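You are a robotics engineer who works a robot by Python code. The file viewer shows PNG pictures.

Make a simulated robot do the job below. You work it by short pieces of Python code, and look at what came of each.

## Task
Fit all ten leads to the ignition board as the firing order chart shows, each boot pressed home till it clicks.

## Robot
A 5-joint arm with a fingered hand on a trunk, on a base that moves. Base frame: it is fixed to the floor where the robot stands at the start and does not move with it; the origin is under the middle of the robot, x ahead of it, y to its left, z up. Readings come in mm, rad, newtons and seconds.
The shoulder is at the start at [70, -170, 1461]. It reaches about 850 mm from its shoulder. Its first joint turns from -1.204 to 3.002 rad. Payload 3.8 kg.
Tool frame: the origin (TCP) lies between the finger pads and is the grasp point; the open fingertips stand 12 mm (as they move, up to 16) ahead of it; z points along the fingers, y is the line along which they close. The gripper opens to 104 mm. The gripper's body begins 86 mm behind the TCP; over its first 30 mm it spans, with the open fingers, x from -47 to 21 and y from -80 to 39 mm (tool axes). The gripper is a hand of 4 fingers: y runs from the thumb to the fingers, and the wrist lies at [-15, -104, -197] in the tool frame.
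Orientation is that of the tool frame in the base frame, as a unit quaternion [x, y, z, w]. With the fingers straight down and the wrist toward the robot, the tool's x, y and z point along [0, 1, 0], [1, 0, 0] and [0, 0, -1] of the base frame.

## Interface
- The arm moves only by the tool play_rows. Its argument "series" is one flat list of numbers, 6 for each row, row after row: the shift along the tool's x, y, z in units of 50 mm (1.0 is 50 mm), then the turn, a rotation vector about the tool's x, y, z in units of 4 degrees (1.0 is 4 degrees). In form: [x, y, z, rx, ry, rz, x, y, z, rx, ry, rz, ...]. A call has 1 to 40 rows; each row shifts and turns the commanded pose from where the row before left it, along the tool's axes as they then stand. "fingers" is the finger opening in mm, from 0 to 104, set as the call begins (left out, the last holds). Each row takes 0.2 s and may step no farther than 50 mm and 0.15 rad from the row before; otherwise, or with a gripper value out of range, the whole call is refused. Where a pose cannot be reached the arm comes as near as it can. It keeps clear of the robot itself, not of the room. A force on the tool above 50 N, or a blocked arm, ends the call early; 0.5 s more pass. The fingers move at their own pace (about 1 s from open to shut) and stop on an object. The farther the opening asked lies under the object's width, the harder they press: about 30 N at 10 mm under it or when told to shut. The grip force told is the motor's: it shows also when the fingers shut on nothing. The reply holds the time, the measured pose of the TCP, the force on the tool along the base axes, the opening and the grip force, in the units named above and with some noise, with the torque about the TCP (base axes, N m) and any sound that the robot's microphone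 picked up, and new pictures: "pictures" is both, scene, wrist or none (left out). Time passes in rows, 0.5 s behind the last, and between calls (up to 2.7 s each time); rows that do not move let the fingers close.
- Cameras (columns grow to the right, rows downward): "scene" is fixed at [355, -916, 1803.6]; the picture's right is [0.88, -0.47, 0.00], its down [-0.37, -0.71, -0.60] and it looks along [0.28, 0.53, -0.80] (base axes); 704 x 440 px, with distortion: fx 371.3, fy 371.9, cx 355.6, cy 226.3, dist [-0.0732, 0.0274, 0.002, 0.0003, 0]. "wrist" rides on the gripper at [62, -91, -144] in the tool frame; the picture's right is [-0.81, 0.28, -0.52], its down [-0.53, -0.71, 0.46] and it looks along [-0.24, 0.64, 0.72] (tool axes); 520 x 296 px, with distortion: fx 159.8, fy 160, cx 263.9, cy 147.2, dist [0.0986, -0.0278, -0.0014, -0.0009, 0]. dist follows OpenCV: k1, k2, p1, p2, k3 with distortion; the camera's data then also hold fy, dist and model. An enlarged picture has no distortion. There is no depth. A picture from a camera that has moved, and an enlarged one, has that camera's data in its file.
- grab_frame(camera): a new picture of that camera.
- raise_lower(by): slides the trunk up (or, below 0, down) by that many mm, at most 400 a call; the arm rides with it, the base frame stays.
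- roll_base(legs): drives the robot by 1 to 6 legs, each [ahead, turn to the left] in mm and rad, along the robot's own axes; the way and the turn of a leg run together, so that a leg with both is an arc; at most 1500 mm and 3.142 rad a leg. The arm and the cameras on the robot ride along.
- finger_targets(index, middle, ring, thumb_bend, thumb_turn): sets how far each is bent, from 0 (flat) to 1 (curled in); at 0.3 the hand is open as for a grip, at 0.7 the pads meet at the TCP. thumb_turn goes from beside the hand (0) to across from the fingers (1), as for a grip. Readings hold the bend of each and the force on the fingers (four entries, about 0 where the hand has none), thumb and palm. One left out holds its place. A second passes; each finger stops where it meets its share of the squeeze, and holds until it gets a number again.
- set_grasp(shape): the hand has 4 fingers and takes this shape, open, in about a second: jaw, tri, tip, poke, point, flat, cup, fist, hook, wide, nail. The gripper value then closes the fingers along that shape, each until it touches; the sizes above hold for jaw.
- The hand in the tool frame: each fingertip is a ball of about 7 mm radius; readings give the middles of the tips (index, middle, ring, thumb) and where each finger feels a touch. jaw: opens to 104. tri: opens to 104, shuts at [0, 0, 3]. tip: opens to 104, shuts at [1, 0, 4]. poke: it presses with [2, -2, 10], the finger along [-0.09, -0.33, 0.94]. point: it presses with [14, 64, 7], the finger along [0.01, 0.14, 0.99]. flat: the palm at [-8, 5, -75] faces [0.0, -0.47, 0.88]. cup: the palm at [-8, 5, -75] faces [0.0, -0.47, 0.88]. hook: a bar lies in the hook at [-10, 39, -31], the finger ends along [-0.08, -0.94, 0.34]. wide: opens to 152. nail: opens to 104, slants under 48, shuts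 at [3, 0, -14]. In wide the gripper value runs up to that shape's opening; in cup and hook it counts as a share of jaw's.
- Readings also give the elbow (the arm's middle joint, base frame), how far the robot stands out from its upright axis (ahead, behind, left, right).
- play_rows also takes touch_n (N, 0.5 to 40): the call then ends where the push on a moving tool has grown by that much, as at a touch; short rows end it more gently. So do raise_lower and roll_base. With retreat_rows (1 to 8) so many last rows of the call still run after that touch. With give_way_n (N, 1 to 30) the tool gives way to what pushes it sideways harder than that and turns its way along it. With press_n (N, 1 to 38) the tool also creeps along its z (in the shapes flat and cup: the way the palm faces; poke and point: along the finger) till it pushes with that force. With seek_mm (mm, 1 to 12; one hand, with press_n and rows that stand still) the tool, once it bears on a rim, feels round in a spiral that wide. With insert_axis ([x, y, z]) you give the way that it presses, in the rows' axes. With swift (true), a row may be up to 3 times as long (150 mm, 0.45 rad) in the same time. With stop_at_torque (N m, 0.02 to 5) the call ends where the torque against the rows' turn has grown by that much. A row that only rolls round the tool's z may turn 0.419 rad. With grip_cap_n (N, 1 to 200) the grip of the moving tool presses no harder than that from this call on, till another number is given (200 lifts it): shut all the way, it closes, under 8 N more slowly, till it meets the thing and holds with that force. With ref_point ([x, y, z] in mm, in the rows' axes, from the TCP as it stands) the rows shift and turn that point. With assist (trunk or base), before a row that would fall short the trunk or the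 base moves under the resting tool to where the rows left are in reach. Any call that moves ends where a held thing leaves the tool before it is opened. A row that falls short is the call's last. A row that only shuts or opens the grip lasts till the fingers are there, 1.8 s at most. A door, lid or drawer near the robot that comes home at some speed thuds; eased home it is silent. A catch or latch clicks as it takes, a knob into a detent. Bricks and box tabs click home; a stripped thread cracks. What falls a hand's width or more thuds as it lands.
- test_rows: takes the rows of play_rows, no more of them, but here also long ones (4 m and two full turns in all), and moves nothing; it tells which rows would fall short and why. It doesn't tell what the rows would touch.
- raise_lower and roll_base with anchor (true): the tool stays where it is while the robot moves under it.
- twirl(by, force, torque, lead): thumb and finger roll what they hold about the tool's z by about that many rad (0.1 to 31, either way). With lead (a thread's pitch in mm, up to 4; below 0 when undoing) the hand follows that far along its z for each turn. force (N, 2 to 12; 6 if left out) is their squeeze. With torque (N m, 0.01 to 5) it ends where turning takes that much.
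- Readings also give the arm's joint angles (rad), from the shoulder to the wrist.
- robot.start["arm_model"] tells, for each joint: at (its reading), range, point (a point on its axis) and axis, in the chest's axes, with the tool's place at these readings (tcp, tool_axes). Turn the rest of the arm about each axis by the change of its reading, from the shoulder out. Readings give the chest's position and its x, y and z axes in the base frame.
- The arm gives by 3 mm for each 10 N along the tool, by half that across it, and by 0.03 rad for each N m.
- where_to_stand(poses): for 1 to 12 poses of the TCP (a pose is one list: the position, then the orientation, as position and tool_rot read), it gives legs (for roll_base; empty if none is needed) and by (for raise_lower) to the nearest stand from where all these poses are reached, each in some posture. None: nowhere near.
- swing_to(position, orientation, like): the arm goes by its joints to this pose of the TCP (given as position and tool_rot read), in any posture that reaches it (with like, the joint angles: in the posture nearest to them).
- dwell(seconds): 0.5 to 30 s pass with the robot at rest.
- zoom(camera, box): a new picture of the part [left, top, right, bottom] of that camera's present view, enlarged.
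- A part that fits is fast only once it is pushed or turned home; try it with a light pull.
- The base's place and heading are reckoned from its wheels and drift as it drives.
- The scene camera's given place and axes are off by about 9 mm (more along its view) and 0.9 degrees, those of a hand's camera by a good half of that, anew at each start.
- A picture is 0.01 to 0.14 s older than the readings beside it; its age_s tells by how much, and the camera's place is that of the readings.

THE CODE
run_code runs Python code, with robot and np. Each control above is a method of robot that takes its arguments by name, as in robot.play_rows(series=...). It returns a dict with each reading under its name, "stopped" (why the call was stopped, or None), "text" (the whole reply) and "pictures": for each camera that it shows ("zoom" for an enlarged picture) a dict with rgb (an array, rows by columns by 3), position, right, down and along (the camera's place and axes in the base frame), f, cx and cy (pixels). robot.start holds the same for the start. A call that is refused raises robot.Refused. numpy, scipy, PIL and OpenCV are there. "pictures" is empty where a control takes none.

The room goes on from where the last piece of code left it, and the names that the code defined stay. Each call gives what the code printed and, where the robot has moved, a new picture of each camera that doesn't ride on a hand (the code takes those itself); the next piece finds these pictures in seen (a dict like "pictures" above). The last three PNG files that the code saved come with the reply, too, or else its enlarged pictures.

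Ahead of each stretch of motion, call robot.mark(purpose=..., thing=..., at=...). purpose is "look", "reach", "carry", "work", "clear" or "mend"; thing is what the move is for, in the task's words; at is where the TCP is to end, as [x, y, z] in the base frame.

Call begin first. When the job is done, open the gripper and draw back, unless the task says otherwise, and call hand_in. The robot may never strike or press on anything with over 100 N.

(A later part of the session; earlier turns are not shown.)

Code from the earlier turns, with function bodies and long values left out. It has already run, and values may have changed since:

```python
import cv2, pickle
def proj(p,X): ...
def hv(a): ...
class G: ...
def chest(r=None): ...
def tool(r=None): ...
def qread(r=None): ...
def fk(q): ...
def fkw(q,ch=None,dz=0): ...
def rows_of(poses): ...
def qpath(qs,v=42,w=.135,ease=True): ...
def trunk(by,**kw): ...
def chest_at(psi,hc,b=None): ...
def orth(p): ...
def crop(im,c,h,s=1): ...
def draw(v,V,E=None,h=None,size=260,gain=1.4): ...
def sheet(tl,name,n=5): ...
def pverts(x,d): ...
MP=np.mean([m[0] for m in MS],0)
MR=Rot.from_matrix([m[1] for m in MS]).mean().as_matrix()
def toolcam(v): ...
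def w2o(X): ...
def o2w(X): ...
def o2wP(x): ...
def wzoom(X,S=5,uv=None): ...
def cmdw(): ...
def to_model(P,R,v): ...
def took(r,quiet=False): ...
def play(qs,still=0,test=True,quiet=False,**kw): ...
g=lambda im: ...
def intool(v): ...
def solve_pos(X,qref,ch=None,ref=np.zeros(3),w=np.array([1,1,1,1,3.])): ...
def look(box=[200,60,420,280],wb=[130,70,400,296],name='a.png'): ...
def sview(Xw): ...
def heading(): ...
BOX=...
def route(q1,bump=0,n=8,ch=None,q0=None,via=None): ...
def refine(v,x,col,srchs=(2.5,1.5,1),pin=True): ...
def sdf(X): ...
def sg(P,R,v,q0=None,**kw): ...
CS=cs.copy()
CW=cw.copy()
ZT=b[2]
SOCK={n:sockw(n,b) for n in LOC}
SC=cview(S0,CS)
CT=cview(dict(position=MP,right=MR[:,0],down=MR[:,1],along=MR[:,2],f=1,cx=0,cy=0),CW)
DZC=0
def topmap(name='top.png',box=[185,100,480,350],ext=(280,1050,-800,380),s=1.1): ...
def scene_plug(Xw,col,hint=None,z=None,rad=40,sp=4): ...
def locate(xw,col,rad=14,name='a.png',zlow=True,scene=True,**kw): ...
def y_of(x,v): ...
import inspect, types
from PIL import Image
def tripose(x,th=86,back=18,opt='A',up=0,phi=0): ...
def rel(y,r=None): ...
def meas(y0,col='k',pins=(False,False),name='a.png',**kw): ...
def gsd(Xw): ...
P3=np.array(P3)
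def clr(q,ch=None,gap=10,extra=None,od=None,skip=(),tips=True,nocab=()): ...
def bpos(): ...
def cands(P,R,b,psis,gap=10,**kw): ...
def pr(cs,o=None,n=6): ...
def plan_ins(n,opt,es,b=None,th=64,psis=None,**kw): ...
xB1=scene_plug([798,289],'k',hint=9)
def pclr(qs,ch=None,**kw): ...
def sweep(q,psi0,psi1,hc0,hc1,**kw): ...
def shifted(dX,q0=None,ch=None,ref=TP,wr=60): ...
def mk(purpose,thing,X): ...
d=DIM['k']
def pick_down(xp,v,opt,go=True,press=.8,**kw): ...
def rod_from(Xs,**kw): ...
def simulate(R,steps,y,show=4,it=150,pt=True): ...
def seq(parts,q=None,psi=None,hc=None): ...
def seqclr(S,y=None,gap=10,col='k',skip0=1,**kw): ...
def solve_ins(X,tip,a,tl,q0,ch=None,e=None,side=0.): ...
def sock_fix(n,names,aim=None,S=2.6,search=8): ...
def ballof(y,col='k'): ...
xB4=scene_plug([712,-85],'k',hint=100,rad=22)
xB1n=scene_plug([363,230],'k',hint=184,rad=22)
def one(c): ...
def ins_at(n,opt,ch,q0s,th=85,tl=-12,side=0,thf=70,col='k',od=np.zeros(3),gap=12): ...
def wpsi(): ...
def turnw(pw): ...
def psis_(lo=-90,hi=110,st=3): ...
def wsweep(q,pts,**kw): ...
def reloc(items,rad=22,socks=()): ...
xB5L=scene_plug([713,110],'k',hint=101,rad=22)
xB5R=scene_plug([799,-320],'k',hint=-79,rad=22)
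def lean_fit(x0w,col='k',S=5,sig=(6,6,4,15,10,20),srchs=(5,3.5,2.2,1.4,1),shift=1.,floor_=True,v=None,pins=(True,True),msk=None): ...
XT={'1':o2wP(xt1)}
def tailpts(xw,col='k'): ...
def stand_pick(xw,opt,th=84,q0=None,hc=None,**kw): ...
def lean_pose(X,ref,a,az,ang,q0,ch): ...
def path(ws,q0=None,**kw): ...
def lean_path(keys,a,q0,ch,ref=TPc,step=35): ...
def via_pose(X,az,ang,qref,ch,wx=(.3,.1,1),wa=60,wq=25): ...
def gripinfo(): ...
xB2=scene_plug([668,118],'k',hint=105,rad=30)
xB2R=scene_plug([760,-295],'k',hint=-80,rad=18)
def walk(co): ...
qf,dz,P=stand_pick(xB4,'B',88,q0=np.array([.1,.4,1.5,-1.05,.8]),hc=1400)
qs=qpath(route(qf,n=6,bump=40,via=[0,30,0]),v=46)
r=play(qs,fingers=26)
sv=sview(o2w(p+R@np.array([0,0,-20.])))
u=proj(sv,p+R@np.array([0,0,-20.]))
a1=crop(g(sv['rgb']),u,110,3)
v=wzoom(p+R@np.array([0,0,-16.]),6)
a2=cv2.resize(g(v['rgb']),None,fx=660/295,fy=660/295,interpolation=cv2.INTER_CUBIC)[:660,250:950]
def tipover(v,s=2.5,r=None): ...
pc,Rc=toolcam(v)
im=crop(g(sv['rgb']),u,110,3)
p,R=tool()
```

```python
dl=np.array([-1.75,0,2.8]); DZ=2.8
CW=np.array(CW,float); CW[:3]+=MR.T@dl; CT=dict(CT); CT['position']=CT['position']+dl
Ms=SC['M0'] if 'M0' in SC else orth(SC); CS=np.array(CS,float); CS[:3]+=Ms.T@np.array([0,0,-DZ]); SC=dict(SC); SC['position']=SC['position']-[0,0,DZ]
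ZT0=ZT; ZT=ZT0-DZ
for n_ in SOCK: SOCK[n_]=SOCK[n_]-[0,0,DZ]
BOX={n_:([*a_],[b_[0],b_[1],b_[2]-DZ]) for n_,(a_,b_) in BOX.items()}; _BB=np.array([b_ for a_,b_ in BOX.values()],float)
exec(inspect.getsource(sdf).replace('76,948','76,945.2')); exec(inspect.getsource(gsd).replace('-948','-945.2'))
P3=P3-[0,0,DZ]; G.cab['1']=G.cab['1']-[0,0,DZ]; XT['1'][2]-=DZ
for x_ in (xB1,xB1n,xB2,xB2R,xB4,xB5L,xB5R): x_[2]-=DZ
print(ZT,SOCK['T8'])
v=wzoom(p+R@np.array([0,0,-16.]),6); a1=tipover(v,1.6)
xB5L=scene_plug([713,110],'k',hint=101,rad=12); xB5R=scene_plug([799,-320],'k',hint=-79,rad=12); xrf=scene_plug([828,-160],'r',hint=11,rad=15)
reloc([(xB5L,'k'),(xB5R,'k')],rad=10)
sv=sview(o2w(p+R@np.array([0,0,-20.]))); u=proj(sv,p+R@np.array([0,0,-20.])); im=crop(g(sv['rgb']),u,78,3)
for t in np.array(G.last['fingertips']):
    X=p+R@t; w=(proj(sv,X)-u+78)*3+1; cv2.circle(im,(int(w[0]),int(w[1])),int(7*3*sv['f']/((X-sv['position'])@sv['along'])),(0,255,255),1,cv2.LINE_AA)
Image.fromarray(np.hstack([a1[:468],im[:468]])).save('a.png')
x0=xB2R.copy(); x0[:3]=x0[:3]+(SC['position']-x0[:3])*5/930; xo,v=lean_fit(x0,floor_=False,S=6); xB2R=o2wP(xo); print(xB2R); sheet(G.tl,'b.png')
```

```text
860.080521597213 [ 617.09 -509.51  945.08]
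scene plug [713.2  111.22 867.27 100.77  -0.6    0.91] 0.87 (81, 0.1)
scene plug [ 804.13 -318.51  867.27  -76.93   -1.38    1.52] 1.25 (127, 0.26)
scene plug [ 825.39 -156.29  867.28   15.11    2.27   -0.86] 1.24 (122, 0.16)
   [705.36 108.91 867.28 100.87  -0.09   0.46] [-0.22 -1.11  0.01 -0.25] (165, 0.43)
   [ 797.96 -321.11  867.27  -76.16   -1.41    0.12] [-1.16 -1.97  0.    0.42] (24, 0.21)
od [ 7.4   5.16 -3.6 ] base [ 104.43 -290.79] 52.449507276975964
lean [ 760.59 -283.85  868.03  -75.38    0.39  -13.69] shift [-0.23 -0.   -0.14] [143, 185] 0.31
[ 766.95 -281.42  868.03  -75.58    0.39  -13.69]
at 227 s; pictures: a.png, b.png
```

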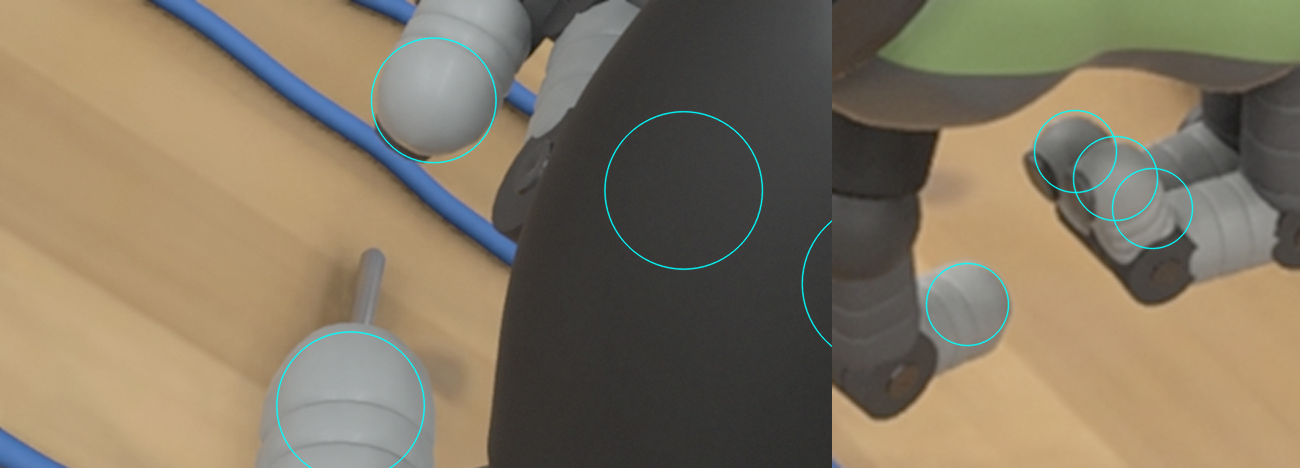

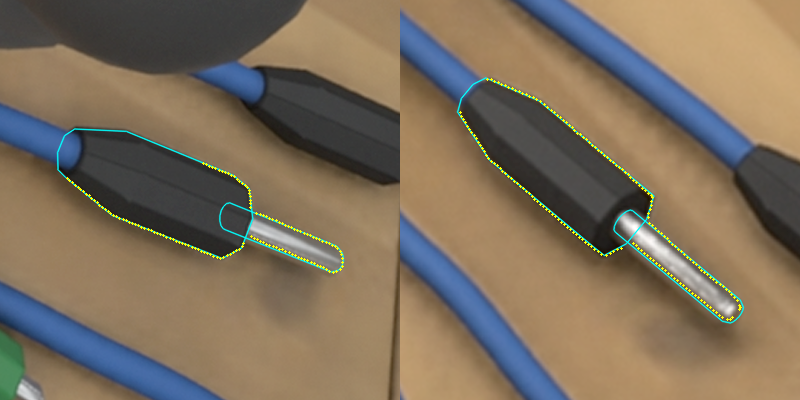

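```python
NAILS=np.array([(s_*4+x_,y_,12.3) for x_,y_ in ((0,-25),(8.3,24),(-9.2,24)) for s_ in (1,-1)])
def tablepose(x,opt,th=86,back=None,phi=.5,zt=None):
    back=back or (17 if opt=='A' else 16.3); best=None
    for s in (1,-1):
        P,R=tripose(np.r_[x[:4],0,0],th,back,opt,0,s*phi); k=(R@np.array([0,-1.,0]))[2]
        if best is None or k<best[0]: best=(k,P,R)
    _,P,R=best; low=(P+NAILS@R.T)[:,2].min()
    return P+[0,0,(zt or ZT-.4)-low],R
print(tablepose(xB2R,'A')[0])
def plan_pick(xw,opts='AB',b=None,th=86,psis=None,gap=28):
    out=[]; b=bpos() if b is None else b
    for opt in opts:
        P,R=tablepose(xw,opt,th)
        for c in cands(P,R,b,psis_() if psis is None else psis,gap=gap,tips=False): c.update(opt=opt); out.append(c)
    return out
cs=plan_pick(xB2R,'A',psis=psis_(10,90,2),th=85)
QA=[[-.6,1.4,1.4,.6,2.5],[-.2,1.1,.8,.5,2.4],[-.9,1.6,1.4,.8,2.6]]
for c in cs:
    k_=ins_at('T8','A',chest_at(c['psi'],c['hc'],bpos()),QA,th=88,tl=-18,thf=64); print(one(c),'| T8',k_ and (k_['e'],k_['e2'],k_['q'],k_['hard'],k_['soft']))
print('T8'); _=pr(plan_ins('T8','A',range(50,111,10)),n=14)
```

```text
[ 763.12 -264.61  872.6 ]
A psi 26 hc 1298 q [ 0.38  0.2   1.53 -1.29  0.17] (9.8, 'elbow', 'bankL') (-3.4, 'fore1', '1') | T8 (113, 110, array([-0.64,  1.34,  1.32,  1.08,  2.3 ]), (2.1, 'idx0', 'boot T1'), (4.1, 'idx0', '1'))
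A psi 28 hc 1355 q [ 0.33  0.23  1.4  -1.11  0.21] (21.5, 'idx0', 'table') (4.7, 'fore1', '1') | T8 (104, 101, array([-0.64,  1.17,  1.28,  0.96,  2.24]), (2.9, 'idx0', 'boot T1'), (4.9, 'idx0', '1'))
A psi 30 hc 1396 q [ 0.3   0.25  1.28 -0.98  0.25] (21.5, 'idx0', 'table') (9.2, 'wrist', '1') | T8 (98, 95, array([-0.62,  1.05,  1.21,  0.92,  2.18]), (4.2, 'idx0', 'boot T1'), (6.1, 'idx0', '1'))
A psi 32 hc 1428 q [ 0.29  0.27  1.18 -0.87  0.29] (21.5, 'idx0', 'table') (9.2, 'wrist', '1') | T8 (94, 91, array([-0.59,  0.95,  1.12,  0.93,  2.14]), (5.1, 'idx0', 'boot T1'), (7.1, 'idx0', '1'))
A psi 34 hc 1453 q [ 0.28  0.29  1.08 -0.77  0.32] (21.5, 'idx0', 'table') (9.2, 'wrist', '1') | T8 (92, 89, array([-0.56,  0.88,  1.02,  0.95,  2.11]), (5.8, 'idx0', 'boot T1'), (7.7, 'idx0', '1'))
A psi 36 hc 1474 q [ 0.28  0.31  1.   -0.69  0.36] (21.5, 'idx0', 'table') (9.2, 'wrist', '1') | T8 (90, 87, array([-0.52,  0.83,  0.91,  1.  ,  2.08]), (6.3, 'idx0', 'boot T1'), (8.2, 'idx0', '1'))
A psi 82 hc 1426 q [-0.99  1.1   1.36 -0.52  2.07] (21.6, 'idx0', 'table') (9.2, 'wrist', '1') | T8 None
T8
   {'e': 50, 'opt': 'A'} b [ 104. -291.] psi 10 hc 1462 [-0.34  0.5   1.56 -0.01  1.79] (18.6, 'th0', 'boot T1') (30.2, 'th0', '1') cost 3.0
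   {'e': 60, 'opt': 'A'} b [ 104. -291.] psi 16 hc 1458 [-0.43  0.66  1.5   0.17  1.92] (20.9, 'th0', 'boot T1') (31.0, 'idx0', '1') cost 3.0
   {'e': 70, 'opt': 'A'} b [ 104. -291.] psi 22 hc 1465 [-0.49  0.76  1.35  0.4   1.99] (20.4, 'idx0', 'boot T1') (28.9, 'idx0', '1') cost 3.1
   {'e': 80, 'opt': 'A'} b [ 104. -291.] psi 28 hc 1466 [-0.54  0.83  1.19  0.64  2.03] (18.2, 'idx0', 'boot T1') (26.8, 'idx0', '1') cost 3.1
   {'e': 90, 'opt': 'A'} b [ 104. -291.] psi 37 hc 1478 [-0.55  0.84  0.9   0.95  2.03] (15.9, 'idx0', 'boot T1') (24.8, 'idx0', '1') cost 3.2
   {'e': 90, 'opt': 'A'} b [ 104. -291.] psi 34 hc 1460 [-0.58  0.89  1.03  0.87  2.05] (15.9, 'idx0', 'boot T1') (24.8, 'idx0', '1') cost 3.3
   {'e': 70, 'opt': 'A'} b [ 104. -291.] psi 19 hc 1427 [-0.52  0.84  1.51  0.29  2.04] (20.4, 'idx0', 'boot T1') (28.9, 'idx0', '1') cost 3.3
   {'e': 100, 'opt': 'A'} b [ 104. -291.] psi 46 hc 1468 [-0.57  0.85  0.6   1.27  2.03] (13.8, 'idx0', 'boot T1') (22.9, 'idx0', '1') cost 3.3
   {'e': 80, 'opt': 'A'} b [ 104. -291.] psi 25 hc 1439 [-0.56  0.9   1.33  0.55  2.07] (18.2, 'idx0', 'boot T1') (26.8, 'idx0', '1') cost 3.3
   {'e': 60, 'opt': 'A'} b [ 104. -291.] psi 13 hc 1400 [-0.47  0.77  1.72  0.    2.01] (20.9, 'th0', 'boot T1') (30.9, 'idx0', '1') cost 3.3
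   {'e': 100, 'opt': 'A'} b [ 104. -291.] psi 43 hc 1458 [-0.6   0.89  0.74  1.18  2.04] (13.8, 'idx0', 'boot T1') (22.9, 'idx0', '1') cost 3.4
   {'e': 90, 'opt': 'A'} b [ 104. -291.] psi 31 hc 1439 [-0.6   0.94  1.15  0.8   2.08] (15.9, 'idx0', 'boot T1') (24.8, 'idx0', '1') cost 3.4
   {'e': 100, 'opt': 'A'} b [ 104. -291.] psi 40 hc 1445 [-0.62  0.93  0.87  1.1   2.05] (13.7, 'idx0', 'boot T1') (22.8, 'idx0', '1') cost 3.5
   {'e': 80, 'opt': 'A'} b [ 104. -291.] psi 22 hc 1409 [-0.58  0.97  1.45  0.47  2.11] (18.2, 'idx0', 'boot T1') (26.8, 'idx0', '1') cost 3.5
at 227 s; pictures: none, as the robot has not moved
```

```python
c=min(cs,key=lambda c:abs(c['psi']-28.4)); print(one(c)); hc=chest()[0][2]
wsweep(G.q,[(*bpos(),wpsi(),hc),(*bpos(),c['psi'],hc)],gap=100)
mk('mend','dropped blue lead: reach its right boot, for tower 8',tablepose(xB2R,'A')[0])
took(robot.set_grasp(shape='tri')); turnw(c['psi']); print(wpsi())
qf,dz,P=stand_pick(xB2R,'A',85,q0=c['q'],hc=1360)
qs=qpath(route(qf,bump=8,n=4),v=40); print(pclr(qs,gap=60)); print(sweep(qf,heading(),heading(),chest()[0][2],chest()[0][2]+dz,gap=28,tips=False))
play(qs,fingers=27); trunk(dz+24)
xp,v=locate(xB2R,'k',name='b.png'); pick_down(xp,v,'A',go=False,th=85)
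```

```text
A psi 28 hc 1355 q [ 0.33  0.23  1.4  -1.11  0.21] (21.5, 'idx0', 'table') (4.7, 'fore1', '1')
  sweep hard (31.6, 'mid0', 'chart') [ 104. -291.   28. 1484.] soft (29.4, 'th1', '1') [ 104. -291.   28. 1484.]
t 228.2 stop None pos [ 708.6 -108.5 1027.4] F [0.6, -0.6, -0.2] M [0.02, 0.0, 0.0] gap 95.3 grip 0.2 hc 1484.2 psi 52.7 
t 230.2 stop None pos [ 729.8 -378.3 1028.6] F [-0.3, -0.6, -0.6] M [-0.02, 0.02, 0.03] gap 93.9 grip 0.0 hc 1484.0 psi 28.1 
28.218975847847577
stand [ 0.33  0.22  1.39 -1.1   0.21] hc 1359 [ 0. -0.  0.  0.  0. -0.]
((46.2, 'mid1', 'chart', 0), (40.8, 'th2', '1', 0))
((21.7, 'idx0', 'table', 1.0), (5.5, 'fore1', '1', 1.0))
t 232.2 stop None pos [ 758.5 -273.4  997.8] F [0.2, 0.6, -0.4] M [-0.02, 0.02, -0.01] gap 27.6 grip 0.1 hc 1484.2 psi 28.1 
t 233.9 stop None pos [ 757.5 -271.8  897.5] F [-0.6, 0.2, -0.4] M [0.01, -0.06, 0.03] gap 28.4 grip 0.1 hc 1383.7 psi 28.1 
located [ 760.37 -287.56  868.32  -76.47   -1.17  -10.83] moved [-0.25  0.19  0.28 -0.75] scene shift [-0.48  0.41 -0.09] (180, 0.29) od [6.21 4.47 1.7 ]
arm only [ 0.  -0.   0.   0.1  1.1 -0.2] | with trunk -0.1 [ 0.  -0.   0.   0.1  1.1 -0.1] P [ 756.78 -270.63  872.8 ]
at 234 s; pictures: scene, b.png
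```

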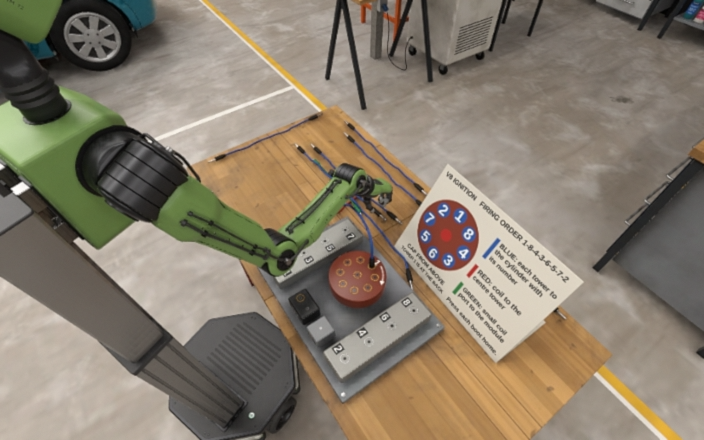

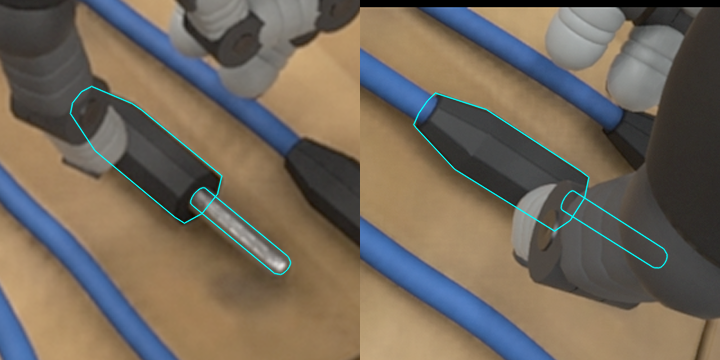

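```python
def pick_down(xp,v,opt,go=True,press=1.5,**kw):
    P,R=tablepose(xp,opt,**kw); Pm,Rm=to_model(P-[0,0,press],R,v); q,e=sg(Pm,Rm,None); print('arm only',e,'P',P)
    if not go: return e
    assert abs(e[3])<2.5 and abs(e[4])<3.3 and abs(e[5])<2.5 and np.abs(e[:3]).max()<.4
    qm=sg(Pm+[0,0,15],Rm,None)[0]; q3=sg(Pm+[0,0,3.5],Rm,None)[0]; q4=sg(Pm+[0,0,1.3],Rm,None)[0]
    return play(qpath([qm,q3],v=9,ease=False)+[q4,q],touch_n=12)
r=pick_down(xp,v,'A',th=85); print(r['fingertips'],r['finger forces'])
v=wzoom(xp[:3]-15*hv(xp[3]),4); x2,E=refine(v,xp,'k',pin=False); y=y_of(x2,v); print(x2,len(E),y); rel(y)
y[1]=-1.2; y[4]=0; YH=y.copy(); ball,a=ballof(y)
HC_=1470; ch=chest_at(heading(),HC_)
qh,_,e,er=solve_ins(w2o(SOCK['T8'])+[0,0,16],ball,a,-18,np.array([-.54,.83,1.19,.64,2.03]),ch); print(qh,e,clr(qh,ch))
for bump,via in ((40,[25,-25,0]),(55,[30,-30,0])):
    A1=path(route(qh,n=8,bump=bump,via=via,ch=ch,q0=G.q),v=48,w=.142); S_=seq([('trunk',HC_),('arm',A1)]); print(len(A1)); seqclr(S_,y,skip0=3)
p,R=tool(); RD=rod_from([p+R@(y[:3]-40*a),[738,-150,872],[700,-30,868],[672,100,866],[655,173,866]]); out=simulate(RD,S_,y,show=2)
```

```text
arm only [ 0.  -0.   0.   0.1  1.1 -0.2] P [ 756.78 -270.63  872.8 ]
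t 235.4 stop None pos [ 760.1 -269.6  874.4] F [-0.7, 0.2, 5.4] M [0.03, -0.13, 0.0] gap 28.8 grip 0.1 hc 1384.3 psi 28.1 
[[7.7, 20.9, 4.0], [-8.3, 19.6, 2.6], [-25.7, -7.3, -55.7], [0.2, -21.2, 2.9]] [0.0, 0.0, 0.1, 0.0, 0.0, 0.1]
[ 760.8  -287.81  869.25  -76.27   -0.3   -12.79] 101 [-17.02  -2.35   6.68  86.42   0.05   0.  ]
   index back 24.8 boot outward by 1.1 side 23.3
   middle back 8.9 boot outward by 3.5 side 22.0
   thumb back 17.4 boot outward by 2.7 side -18.8
[-0.54  0.86  1.22  0.7   2.09] 82.69964671650249 ((16.2, 'mid0', 'boot T1'), (13.4, 'idx0', '1'))
14
  hard (8.2, 'plug', 'boot T1') 17 soft (-3.8, 'th1', '1') 15 of 19
14
  hard (9.3, 'plug', 'boot T1') 17 soft (-0.4, 'th1', '1') 15 of 19
   tcp [ 760. -270.  874.] tail [651. 172. 868.] dir [-0.24  0.97  0.03] near (np.float64(80.0), '1')
   tcp [ 760. -270.  917.] tail [652. 167. 868.] dir [-0.24  0.97  0.04] near (np.float64(84.0), '1')
   tcp [ 760. -270.  960.] tail [654. 160. 866.] dir [-0.24  0.97 -0.02] near (np.float64(98.0), '1')
   tcp [ 760. -298.  980.] tail [662. 127. 863.] dir [-0.24  0.96 -0.11] near (np.float64(104.0), '1')
   tcp [ 753. -344. 1007.] tail [676.  74. 862.] dir [-0.19  0.96 -0.19] near (np.float64(95.0), '1')
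   tcp [ 734. -394. 1028.] tail [680.  12. 862.] dir [-0.04  0.94 -0.33] near (np.float64(68.0), '1')
   tcp [ 705. -439. 1034.] tail [671. -51. 862.] dir [ 0.08  0.89 -0.46] near (np.float64(31.0), '1')
   tcp [ 672. -470. 1029.] tail [657. -99. 862.] dir [ 0.13  0.82 -0.56] near (np.float64(9.0), '1')
   tcp [ 636. -495. 1017.] tail [ 648. -135.  862.] dir [ 0.11  0.78 -0.62] near (np.float64(6.0), '1')
   tcp [ 612. -507. 1005.] tail [ 646. -152.  862.] dir [ 0.07  0.77 -0.63] near (np.float64(4.0), '1')
at 236 s; pictures: scene, 567_zoom.png
```

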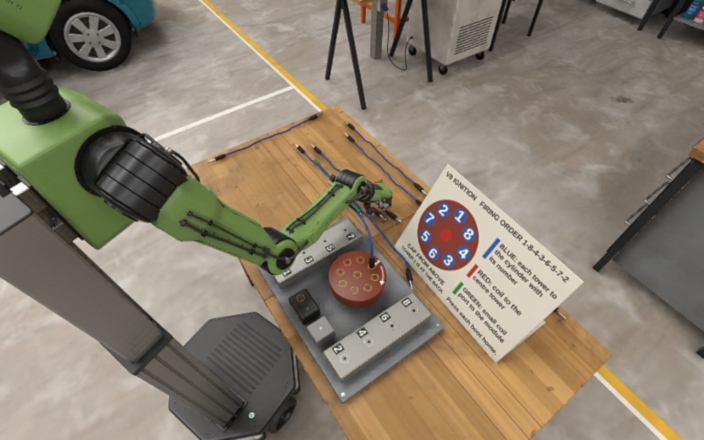

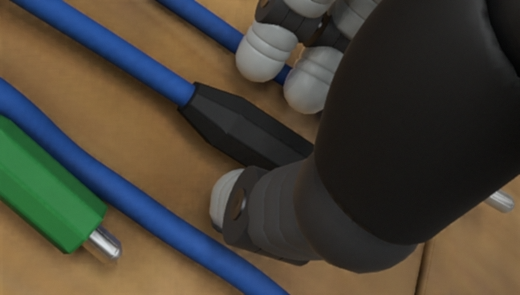

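```python
r=play([],still=2,fingers=20); print(r['fingertips'],r['finger forces'])
v=wzoom(xp[:3]-15*hv(xp[3]),4); x2,E=refine(v,x2,'k',pin=False); y=y_of(x2,v); print(x2,len(E),y); rel(y)
sheet([draw(v,pverts(x2,d),E,size=460,h=140),draw(sview(o2w(x2[:3])),pverts(x2,d),size=460,h=80)],'a.png')
```

```text
t 236.8 stop None pos [ 759.6 -269.2  871.9] F [-0.7, 1.6, 4.9] M [0.02, -0.12, 0.01] gap 21.5 grip 0.1 hc 1384.2 psi 28.1 {'mean force': [0.38, 0.22, 4.61]}
[[8.4, 17.1, 2.9], [-8.6, 16.8, 2.9], [-24.9, -7.0, -54.5], [-0.1, -19.2, 3.2]] [0.1, 0.0, 0.0, 0.1, 0.1, 0.0]
[ 763.01 -286.46  869.54  -75.5    -1.34  -14.57] 96 [-17.05  -0.49   3.65  87.51   0.79   0.  ]
   index back 25.2 boot outward by -0.4 side 17.9
   middle back 8.2 boot outward by 0.4 side 17.4
   thumb back 17.2 boot outward by -0.3 side -18.5
at 237 s; pictures: scene, a.png
```

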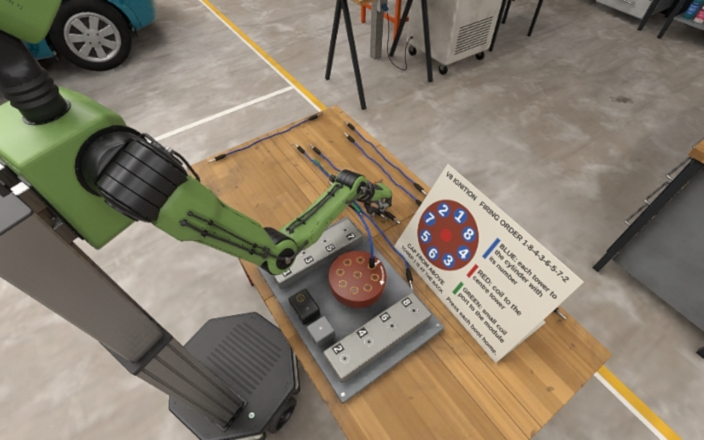

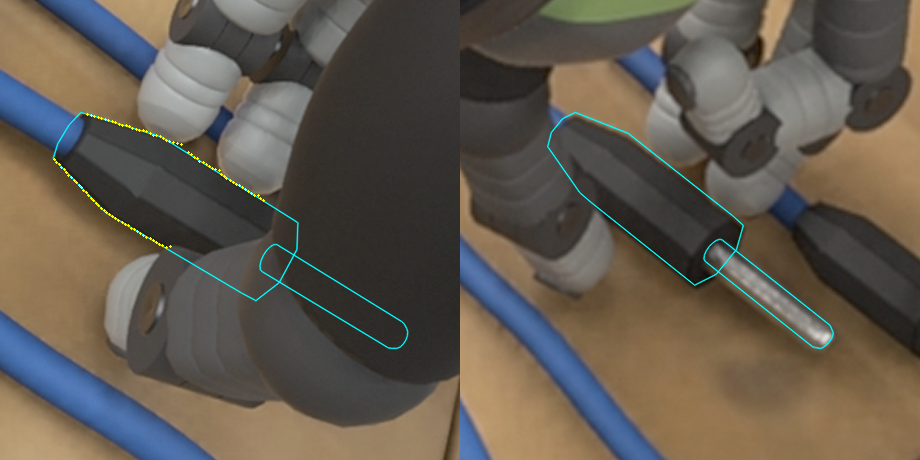

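```python
y[1]=-1.2; y[4]=0; YH=y.copy(); ball,a=ballof(y); p,R=tool()
for side,Xv,bump in ((-10,[775,-440,1050],0),(-14,[770,-470,1045],0)):
    qh,_,e,er=solve_ins(w2o(SOCK['T8'])+[0,0,16],ball,a,-16,np.array([-.54,.83,1.19,.64,2.03]),ch,side=side); print(qh,e,clr(qh,ch))
    qv=solve_pos(np.array(Xv,float),.5*(G.q+qh),ch)
    A1=path(route(qv,n=4,bump=10,ch=ch,q0=G.q)+route(qh,n=5,bump=14,via=[0,-22,0],ch=ch,q0=qv),v=48,w=.142); S_=seq([('trunk',HC_),('arm',A1)]); print(len(A1)); seqclr(S_,y,skip0=3)
    RD=rod_from([p+R@(y[:3]-40*a),[738,-150,872],[700,-30,868],[672,100,866],[655,173,866]]); out=simulate(RD,S_,y,show=3)
```

```text
[-0.55  0.87  1.26  0.59  2.33] 70.26320677915118 ((17.1, 'th0', 'boot T1'), (15.6, 'th0', '1'))
15
  hard (10.5, 'plug', 'cap') 19 soft (15.1, 'th0', '1') 19 of 20
   tcp [ 759. -269.  872.] tail [650. 172. 868.] dir [-0.24  0.97  0.03] near (np.float64(79.0), '1')
   tcp [ 759. -269.  936.] tail [652. 164. 867.] dir [-0.24  0.97  0.02] near (np.float64(89.0), '1')
   tcp [ 764. -293.  977.] tail [660. 131. 864.] dir [-0.26  0.96 -0.11] near (np.float64(107.0), '1')
   tcp [ 772. -375. 1020.] tail [687.  33. 862.] dir [-0.22  0.93 -0.28] near (np.float64(100.0), '1')
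   tcp [ 738. -472. 1047.] tail [701. -92. 862.] dir [-0.    0.85 -0.53] near (np.float64(61.0), '1')
   tcp [ 678. -503. 1030.] tail [ 694. -142.  862.] dir [ 0.08  0.78 -0.62] near (np.float64(39.0), '1')
   tcp [ 629. -509. 1008.] tail [ 694. -168.  862.] dir [ 0.01  0.77 -0.64] near (np.float64(33.0), '1')
   tcp [ 622. -509. 1004.] tail [ 695. -171.  862.] dir [-0.01  0.77 -0.63] near (np.float64(31.0), '1')
[-0.56  0.87  1.27  0.55  2.42] 65.01777541131338 ((18.0, 'th0', 'boot T1'), (16.6, 'th0', '1'))
16
  hard (10.5, 'plug', 'cap') 20 soft (16.2, 'th0', '1') 20 of 21
   tcp [ 759. -269.  872.] tail [650. 172. 868.] dir [-0.24  0.97  0.03] near (np.float64(79.0), '1')
   tcp [ 759. -269.  936.] tail [652. 164. 867.] dir [-0.24  0.97  0.02] near (np.float64(89.0), '1')
   tcp [ 764. -297.  976.] tail [661. 128. 864.] dir [-0.26  0.96 -0.1 ] near (np.float64(105.0), '1')
   tcp [ 769. -394. 1017.] tail [691.  17. 862.] dir [-0.2   0.94 -0.26] near (np.float64(92.0), '1')
   tcp [ 741. -492. 1043.] tail [ 706. -104.  862.] dir [-0.02  0.87 -0.49] near (np.float64(63.0), '1')
   tcp [ 688. -513. 1030.] tail [ 702. -145.  862.] dir [ 0.06  0.8  -0.6 ] near (np.float64(49.0), '1')
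   tcp [ 643. -515. 1013.] tail [ 703. -171.  862.] dir [-0.    0.77 -0.64] near (np.float64(44.0), '1')
   tcp [ 625. -511. 1003.] tail [ 707. -181.  862.] dir [-0.06  0.78 -0.62] near (np.float64(36.0), '1')
at 237 s; pictures: none, as the robot has not moved
```

```python
side=-10; qh,_,e,er=solve_ins(w2o(SOCK['T8'])+[0,0,18],ball,a,-16,np.array([-.54,.83,1.19,.64,2.03]),ch,side=side); qv=solve_pos(np.array([775,-440,1050.]),.5*(G.q+qh),ch)
r=play([],still=1,fingers=0,grip_cap_n=22); gripinfo(); y=meas(YH,pins=(False,True),name='c.png')
mk('carry','blue lead to tower 8',SOCK['T8']+[4,8,62])
trunk(HC_-chest()[0][2]); gripinfo(); y=meas(y,pins=(False,True),name='b.png'); YH=y.copy()
assert G.last['finger_gap']>7.5
play(qpath(route(qv,n=4,bump=10)+route(qh,n=5,bump=14,via=[0,-22,0],q0=qv),v=48,w=.142)); gripinfo()
S=sock_fix('T8',['T8','T4','C','T2','T7','T3','T5']); y=meas(y+[0,0,0,3,0,0]); pm,Rm=cmdw(); ball,a=ballof(y); print('ball-S',pm+Rm@ball-S,'axis',Rm@a)
```

```text
t 237.8 stop None pos [ 760.3 -269.6  872.6] F [0.0, -0.1, 5.3] M [-0.03, -0.11, -0.01] gap 12.3 grip 21.7 hc 1384.2 psi 28.1 {'mean force': [0.65, 0.91, 5.5], 'touch': [[9.1, 7.1, 4.0], [-9.1, 8.1, 4.7], None, [-1.0, -8.3, 4.1]]}
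     [4.7, 4.7, 0.0, 0.0, 9.9, 0.0] [[9.1, 7.1, 4.0], [-9.1, 8.1, 4.7], None, [-1.0, -8.3, 4.1]]
in hand [-17.08  -0.92   4.12  88.98   0.45  -8.52] [-0.33 -0.35 -0.36] [87, 137] 0.35 tip [-46.87  -0.69   4.65]
   index back 26.2 boot outward by 0.1 side 12.6
   middle back 8.8 boot outward by 0.5 side 14.2
   thumb back 17.2 boot outward by 0.2 side -11.9
t 239.7 stop None pos [ 759.7 -270.3  955.5] F [0.8, 0.0, -0.1] M [-0.01, 0.04, 0.05] gap 8.5 grip 22.1 hc 1469.6 psi 28.1 {'touch': [[10.0, 7.8, 5.3], [-10.3, 7.9, 4.8], None, [0.3, -6.5, 4.4]]}
     [10.1, 9.4, 0.0, 0.1, 19.9, 0.0] [[10.0, 7.8, 5.3], [-10.3, 7.9, 4.8], None, [0.3, -6.5, 4.4]]
in hand [-17.68  -1.43   4.76  90.42  -1.46  -8.48] [-0.27 -0.48 -0.6 ] [84, 164] 0.26 tip [-47.47  -2.19   4.54]
   index back 27.2 boot outward by 1.4 side 12.2
   middle back 8.1 boot outward by 1.1 side 12.8
   thumb back 17.4 boot outward by 1.3 side -11.0
t 242.3 stop None pos [ 670.7 -504.2 1028.4] F [-0.4, 0.9, 0.0] M [-0.05, 0.02, -0.03] gap 8.5 grip 22.0 hc 1469.5 psi 28.1 {'touch': [[7.8, 6.5, 6.3], [-10.5, 6.9, 5.0], None, [0.3, -6.6, 5.0]], 'out of reach, approached as far as the arm can': "row 12 (row 12: the arm can't take that pose from this posture; short by 14.0 mm and 0.087 rad)"}
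     [7.4, 9.7, 0.1, 0.1, 17.1, 0.0] [[7.8, 6.5, 6.3], [-10.5, 6.9, 5.0], None, [0.3, -6.6, 5.0]]
board [1.6 0.6 1.1 0.2 0.  1.2] [('T8', 10770, 0.1), ('T2', 9525, 0.1)]
in hand [-19.17  -1.3    5.18 101.21  -4.76   4.59] [0.03 0.12 0.01] [71, 77] 0.26 tip [-48.3   -3.78  -0.59]
   index back 27.4 boot outward by 6.1 side 10.2
   middle back 10.4 boot outward by 3.1 side 11.4
   thumb back 18.6 boot outward by 6.8 side -11.2
ball-S [ 56.05 -12.93  44.45] axis [-0.11 -0.68 -0.73]
at 243 s; pictures: scene, c.png, b.png, a.png
```

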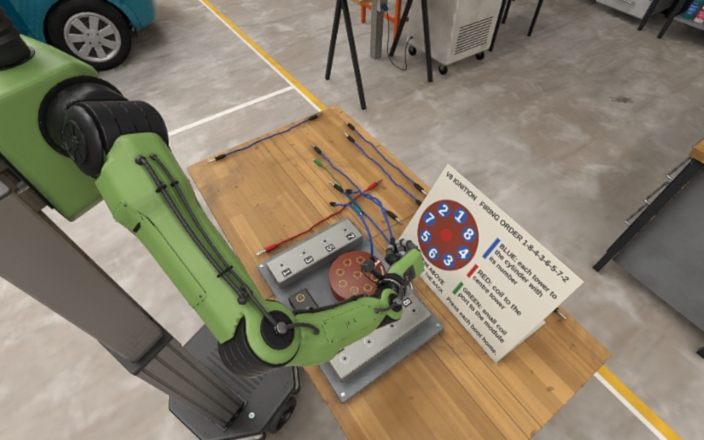

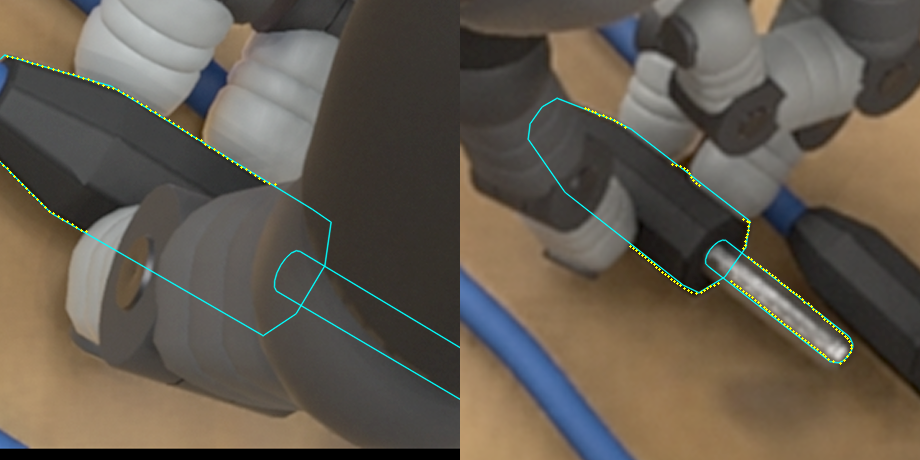

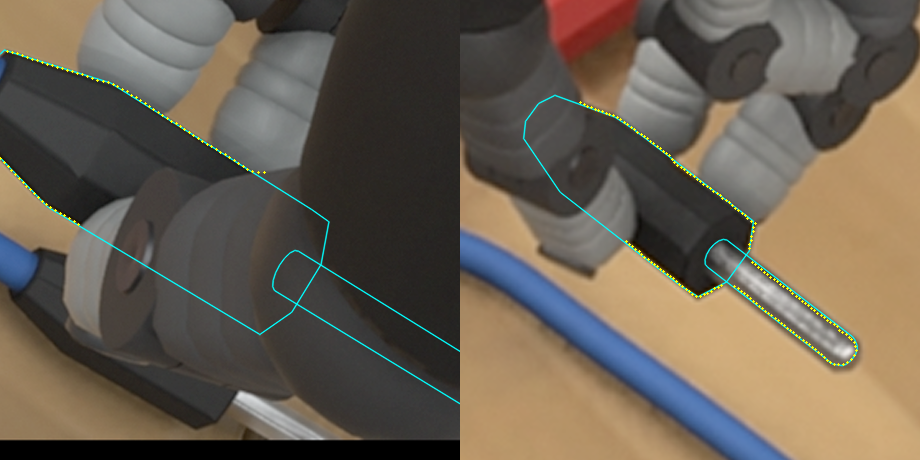

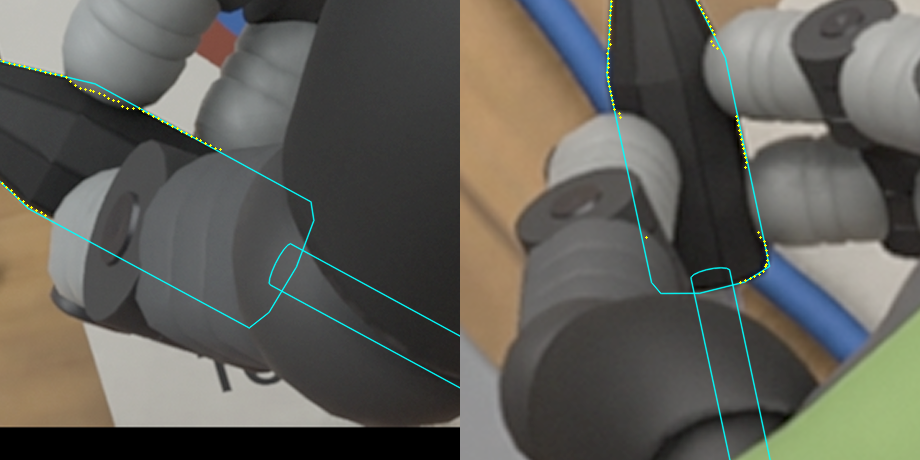

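```python
print(G.last['text']); print(G.q,qread())
look(box=[290,130,450,330],wb=[60,60,400,296])
qb=[shifted(np.array(dx_,float)) for dx_ in ([25,20,-12],[55,55,-30],[80,100,-50],[95,150,-70],[100,195,-88])]
for q in qb: print(q,fkw(q)[0].round(),fkw(q)[1][:,2].round(2),clr(q))
t=robot.test_rows(series=rows_of([fk(q) for q in qb])); print(t['text'],list(t))
```

```text
time_s: 242.3
position: [670.7, -504.2, 1028.4]
tool_rot: [0.644, 0.593, 0.39, -0.286]
wrist_force: [-0.4, 0.9, 0.0]
moment: [-0.05, 0.02, -0.03]
finger_gap: 8.5
finger_force: 22.0
shape: tri
bend: [0.67, 0.67, 1.0, 0.67, 1.0]
finger forces: [7.4, 9.7, 0.1, 0.1, 17.1, 0.0]
fingertips: [[8.0, 11.2, 4.3], [-9.3, 11.0, 4.0], [-24.8, -4.0, -66.2], [1.3, -11.0, 2.3]]
touch: [[7.8, 6.5, 6.3], [-10.5, 6.9, 5.0], -, [0.3, -6.6, 5.0]]
joint angles: [-0.501, 0.972, 0.0, 1.326, 0.0, 0.454, 2.023]
elbow: [316.3, -689.8, 1288.1]
out of reach, approached as far as the arm can: row 12 (row 12: the arm can't take that pose from this posture; short by 14.0 mm and 0.087 rad)
joints allow a turn about the tool's z of: [0.175, 0.0]
trunk travel left (down, up): [-922.0, 18.0]
robot x, y, heading: [96.4, -294.6, 0.495]
stands out: [434.0, 272.0, 309.0, 587.0]
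chest position: [97.9, -294.9, 1469.5]
chest axes: [[0.8819, 0.4715, 0.0004], [-0.4715, 0.8819, 0.0003], [-0.0002, -0.0005, 1.0]]
[-0.5   0.97  1.33  0.45  2.02] [-0.5   0.97  1.33  0.45  2.02]
[-0.4   0.86  1.32  0.34  1.92] [ 695. -484. 1017.] [ 0.27  0.8  -0.53] ((32.7, 'th2', 'boot T1'), (23.6, 'th2', '1'))
[-0.25  0.7   1.26  0.26  1.77] [ 725. -449.  999.] [ 0.38  0.77 -0.51] ((35.4, 'th3', 'boot T1'), (28.9, 'th3', '1'))
[-0.1   0.56  1.18  0.2   1.61] [ 749. -404.  979.] [ 0.45  0.74 -0.5 ] ((-5.9, 'flange', 'boot T1'), (-19.3, 'flange', '1'))
[0.02 0.43 1.1  0.15 1.47] [ 764. -354.  959.] [ 0.46  0.72 -0.52] ((-5.4, 'flange', 'boot T1'), (-13.6, 'flange', '1'))
[0.11 0.33 1.01 0.13 1.37] [ 769. -309.  941.] [ 0.45  0.71 -0.54] ((14.3, 'flange', 'cap'), (1.2, 'cam', '1'))
every row is in reach
fingertips at the last pose, as now bent (base frame): [[780.0, -303.0, 945.0], [777.0, -312.0, 931.0], [737.0, -361.0, 949.0], [769.0, -304.0, 938.0]] ['stopped', 'text', 'every row is in reach', 'fingertips at the last pose, as now bent (base frame)', 'pictures']
at 244 s; pictures: scene, a.png
```

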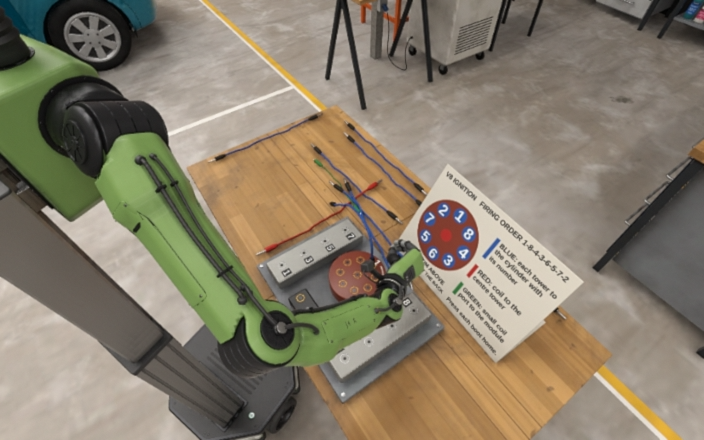

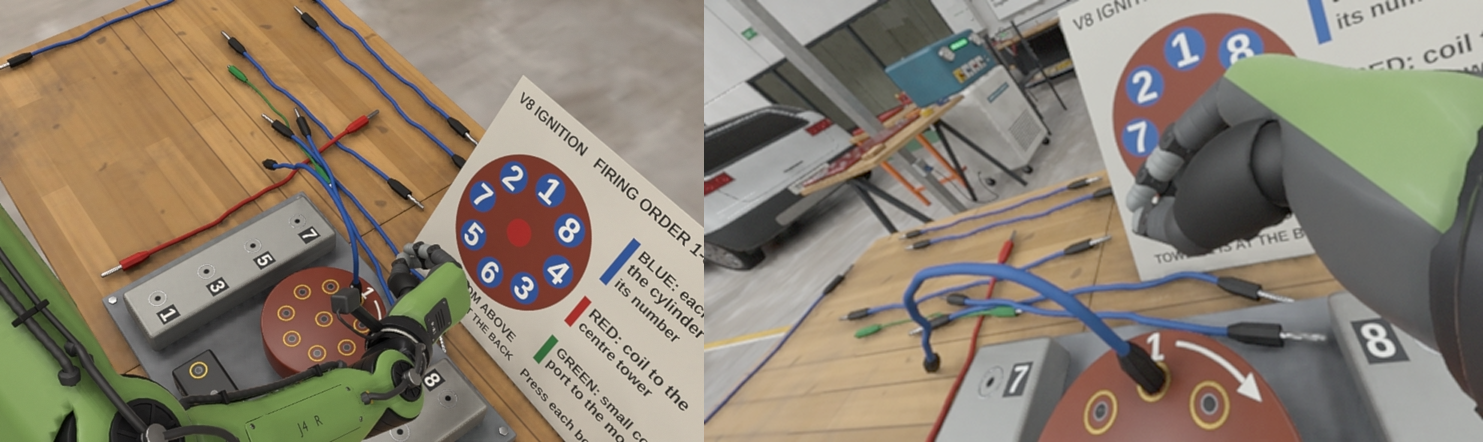

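```python
import inspect
r=robot.grab_frame(camera='scene')
print(r['text'])
from PIL import Image
Image.fromarray(r['pictures']['scene']['rgb']).resize((1408,880),Image.LANCZOS).save('s.png')
```

```text
taken
at 244 s; pictures: s.png
```

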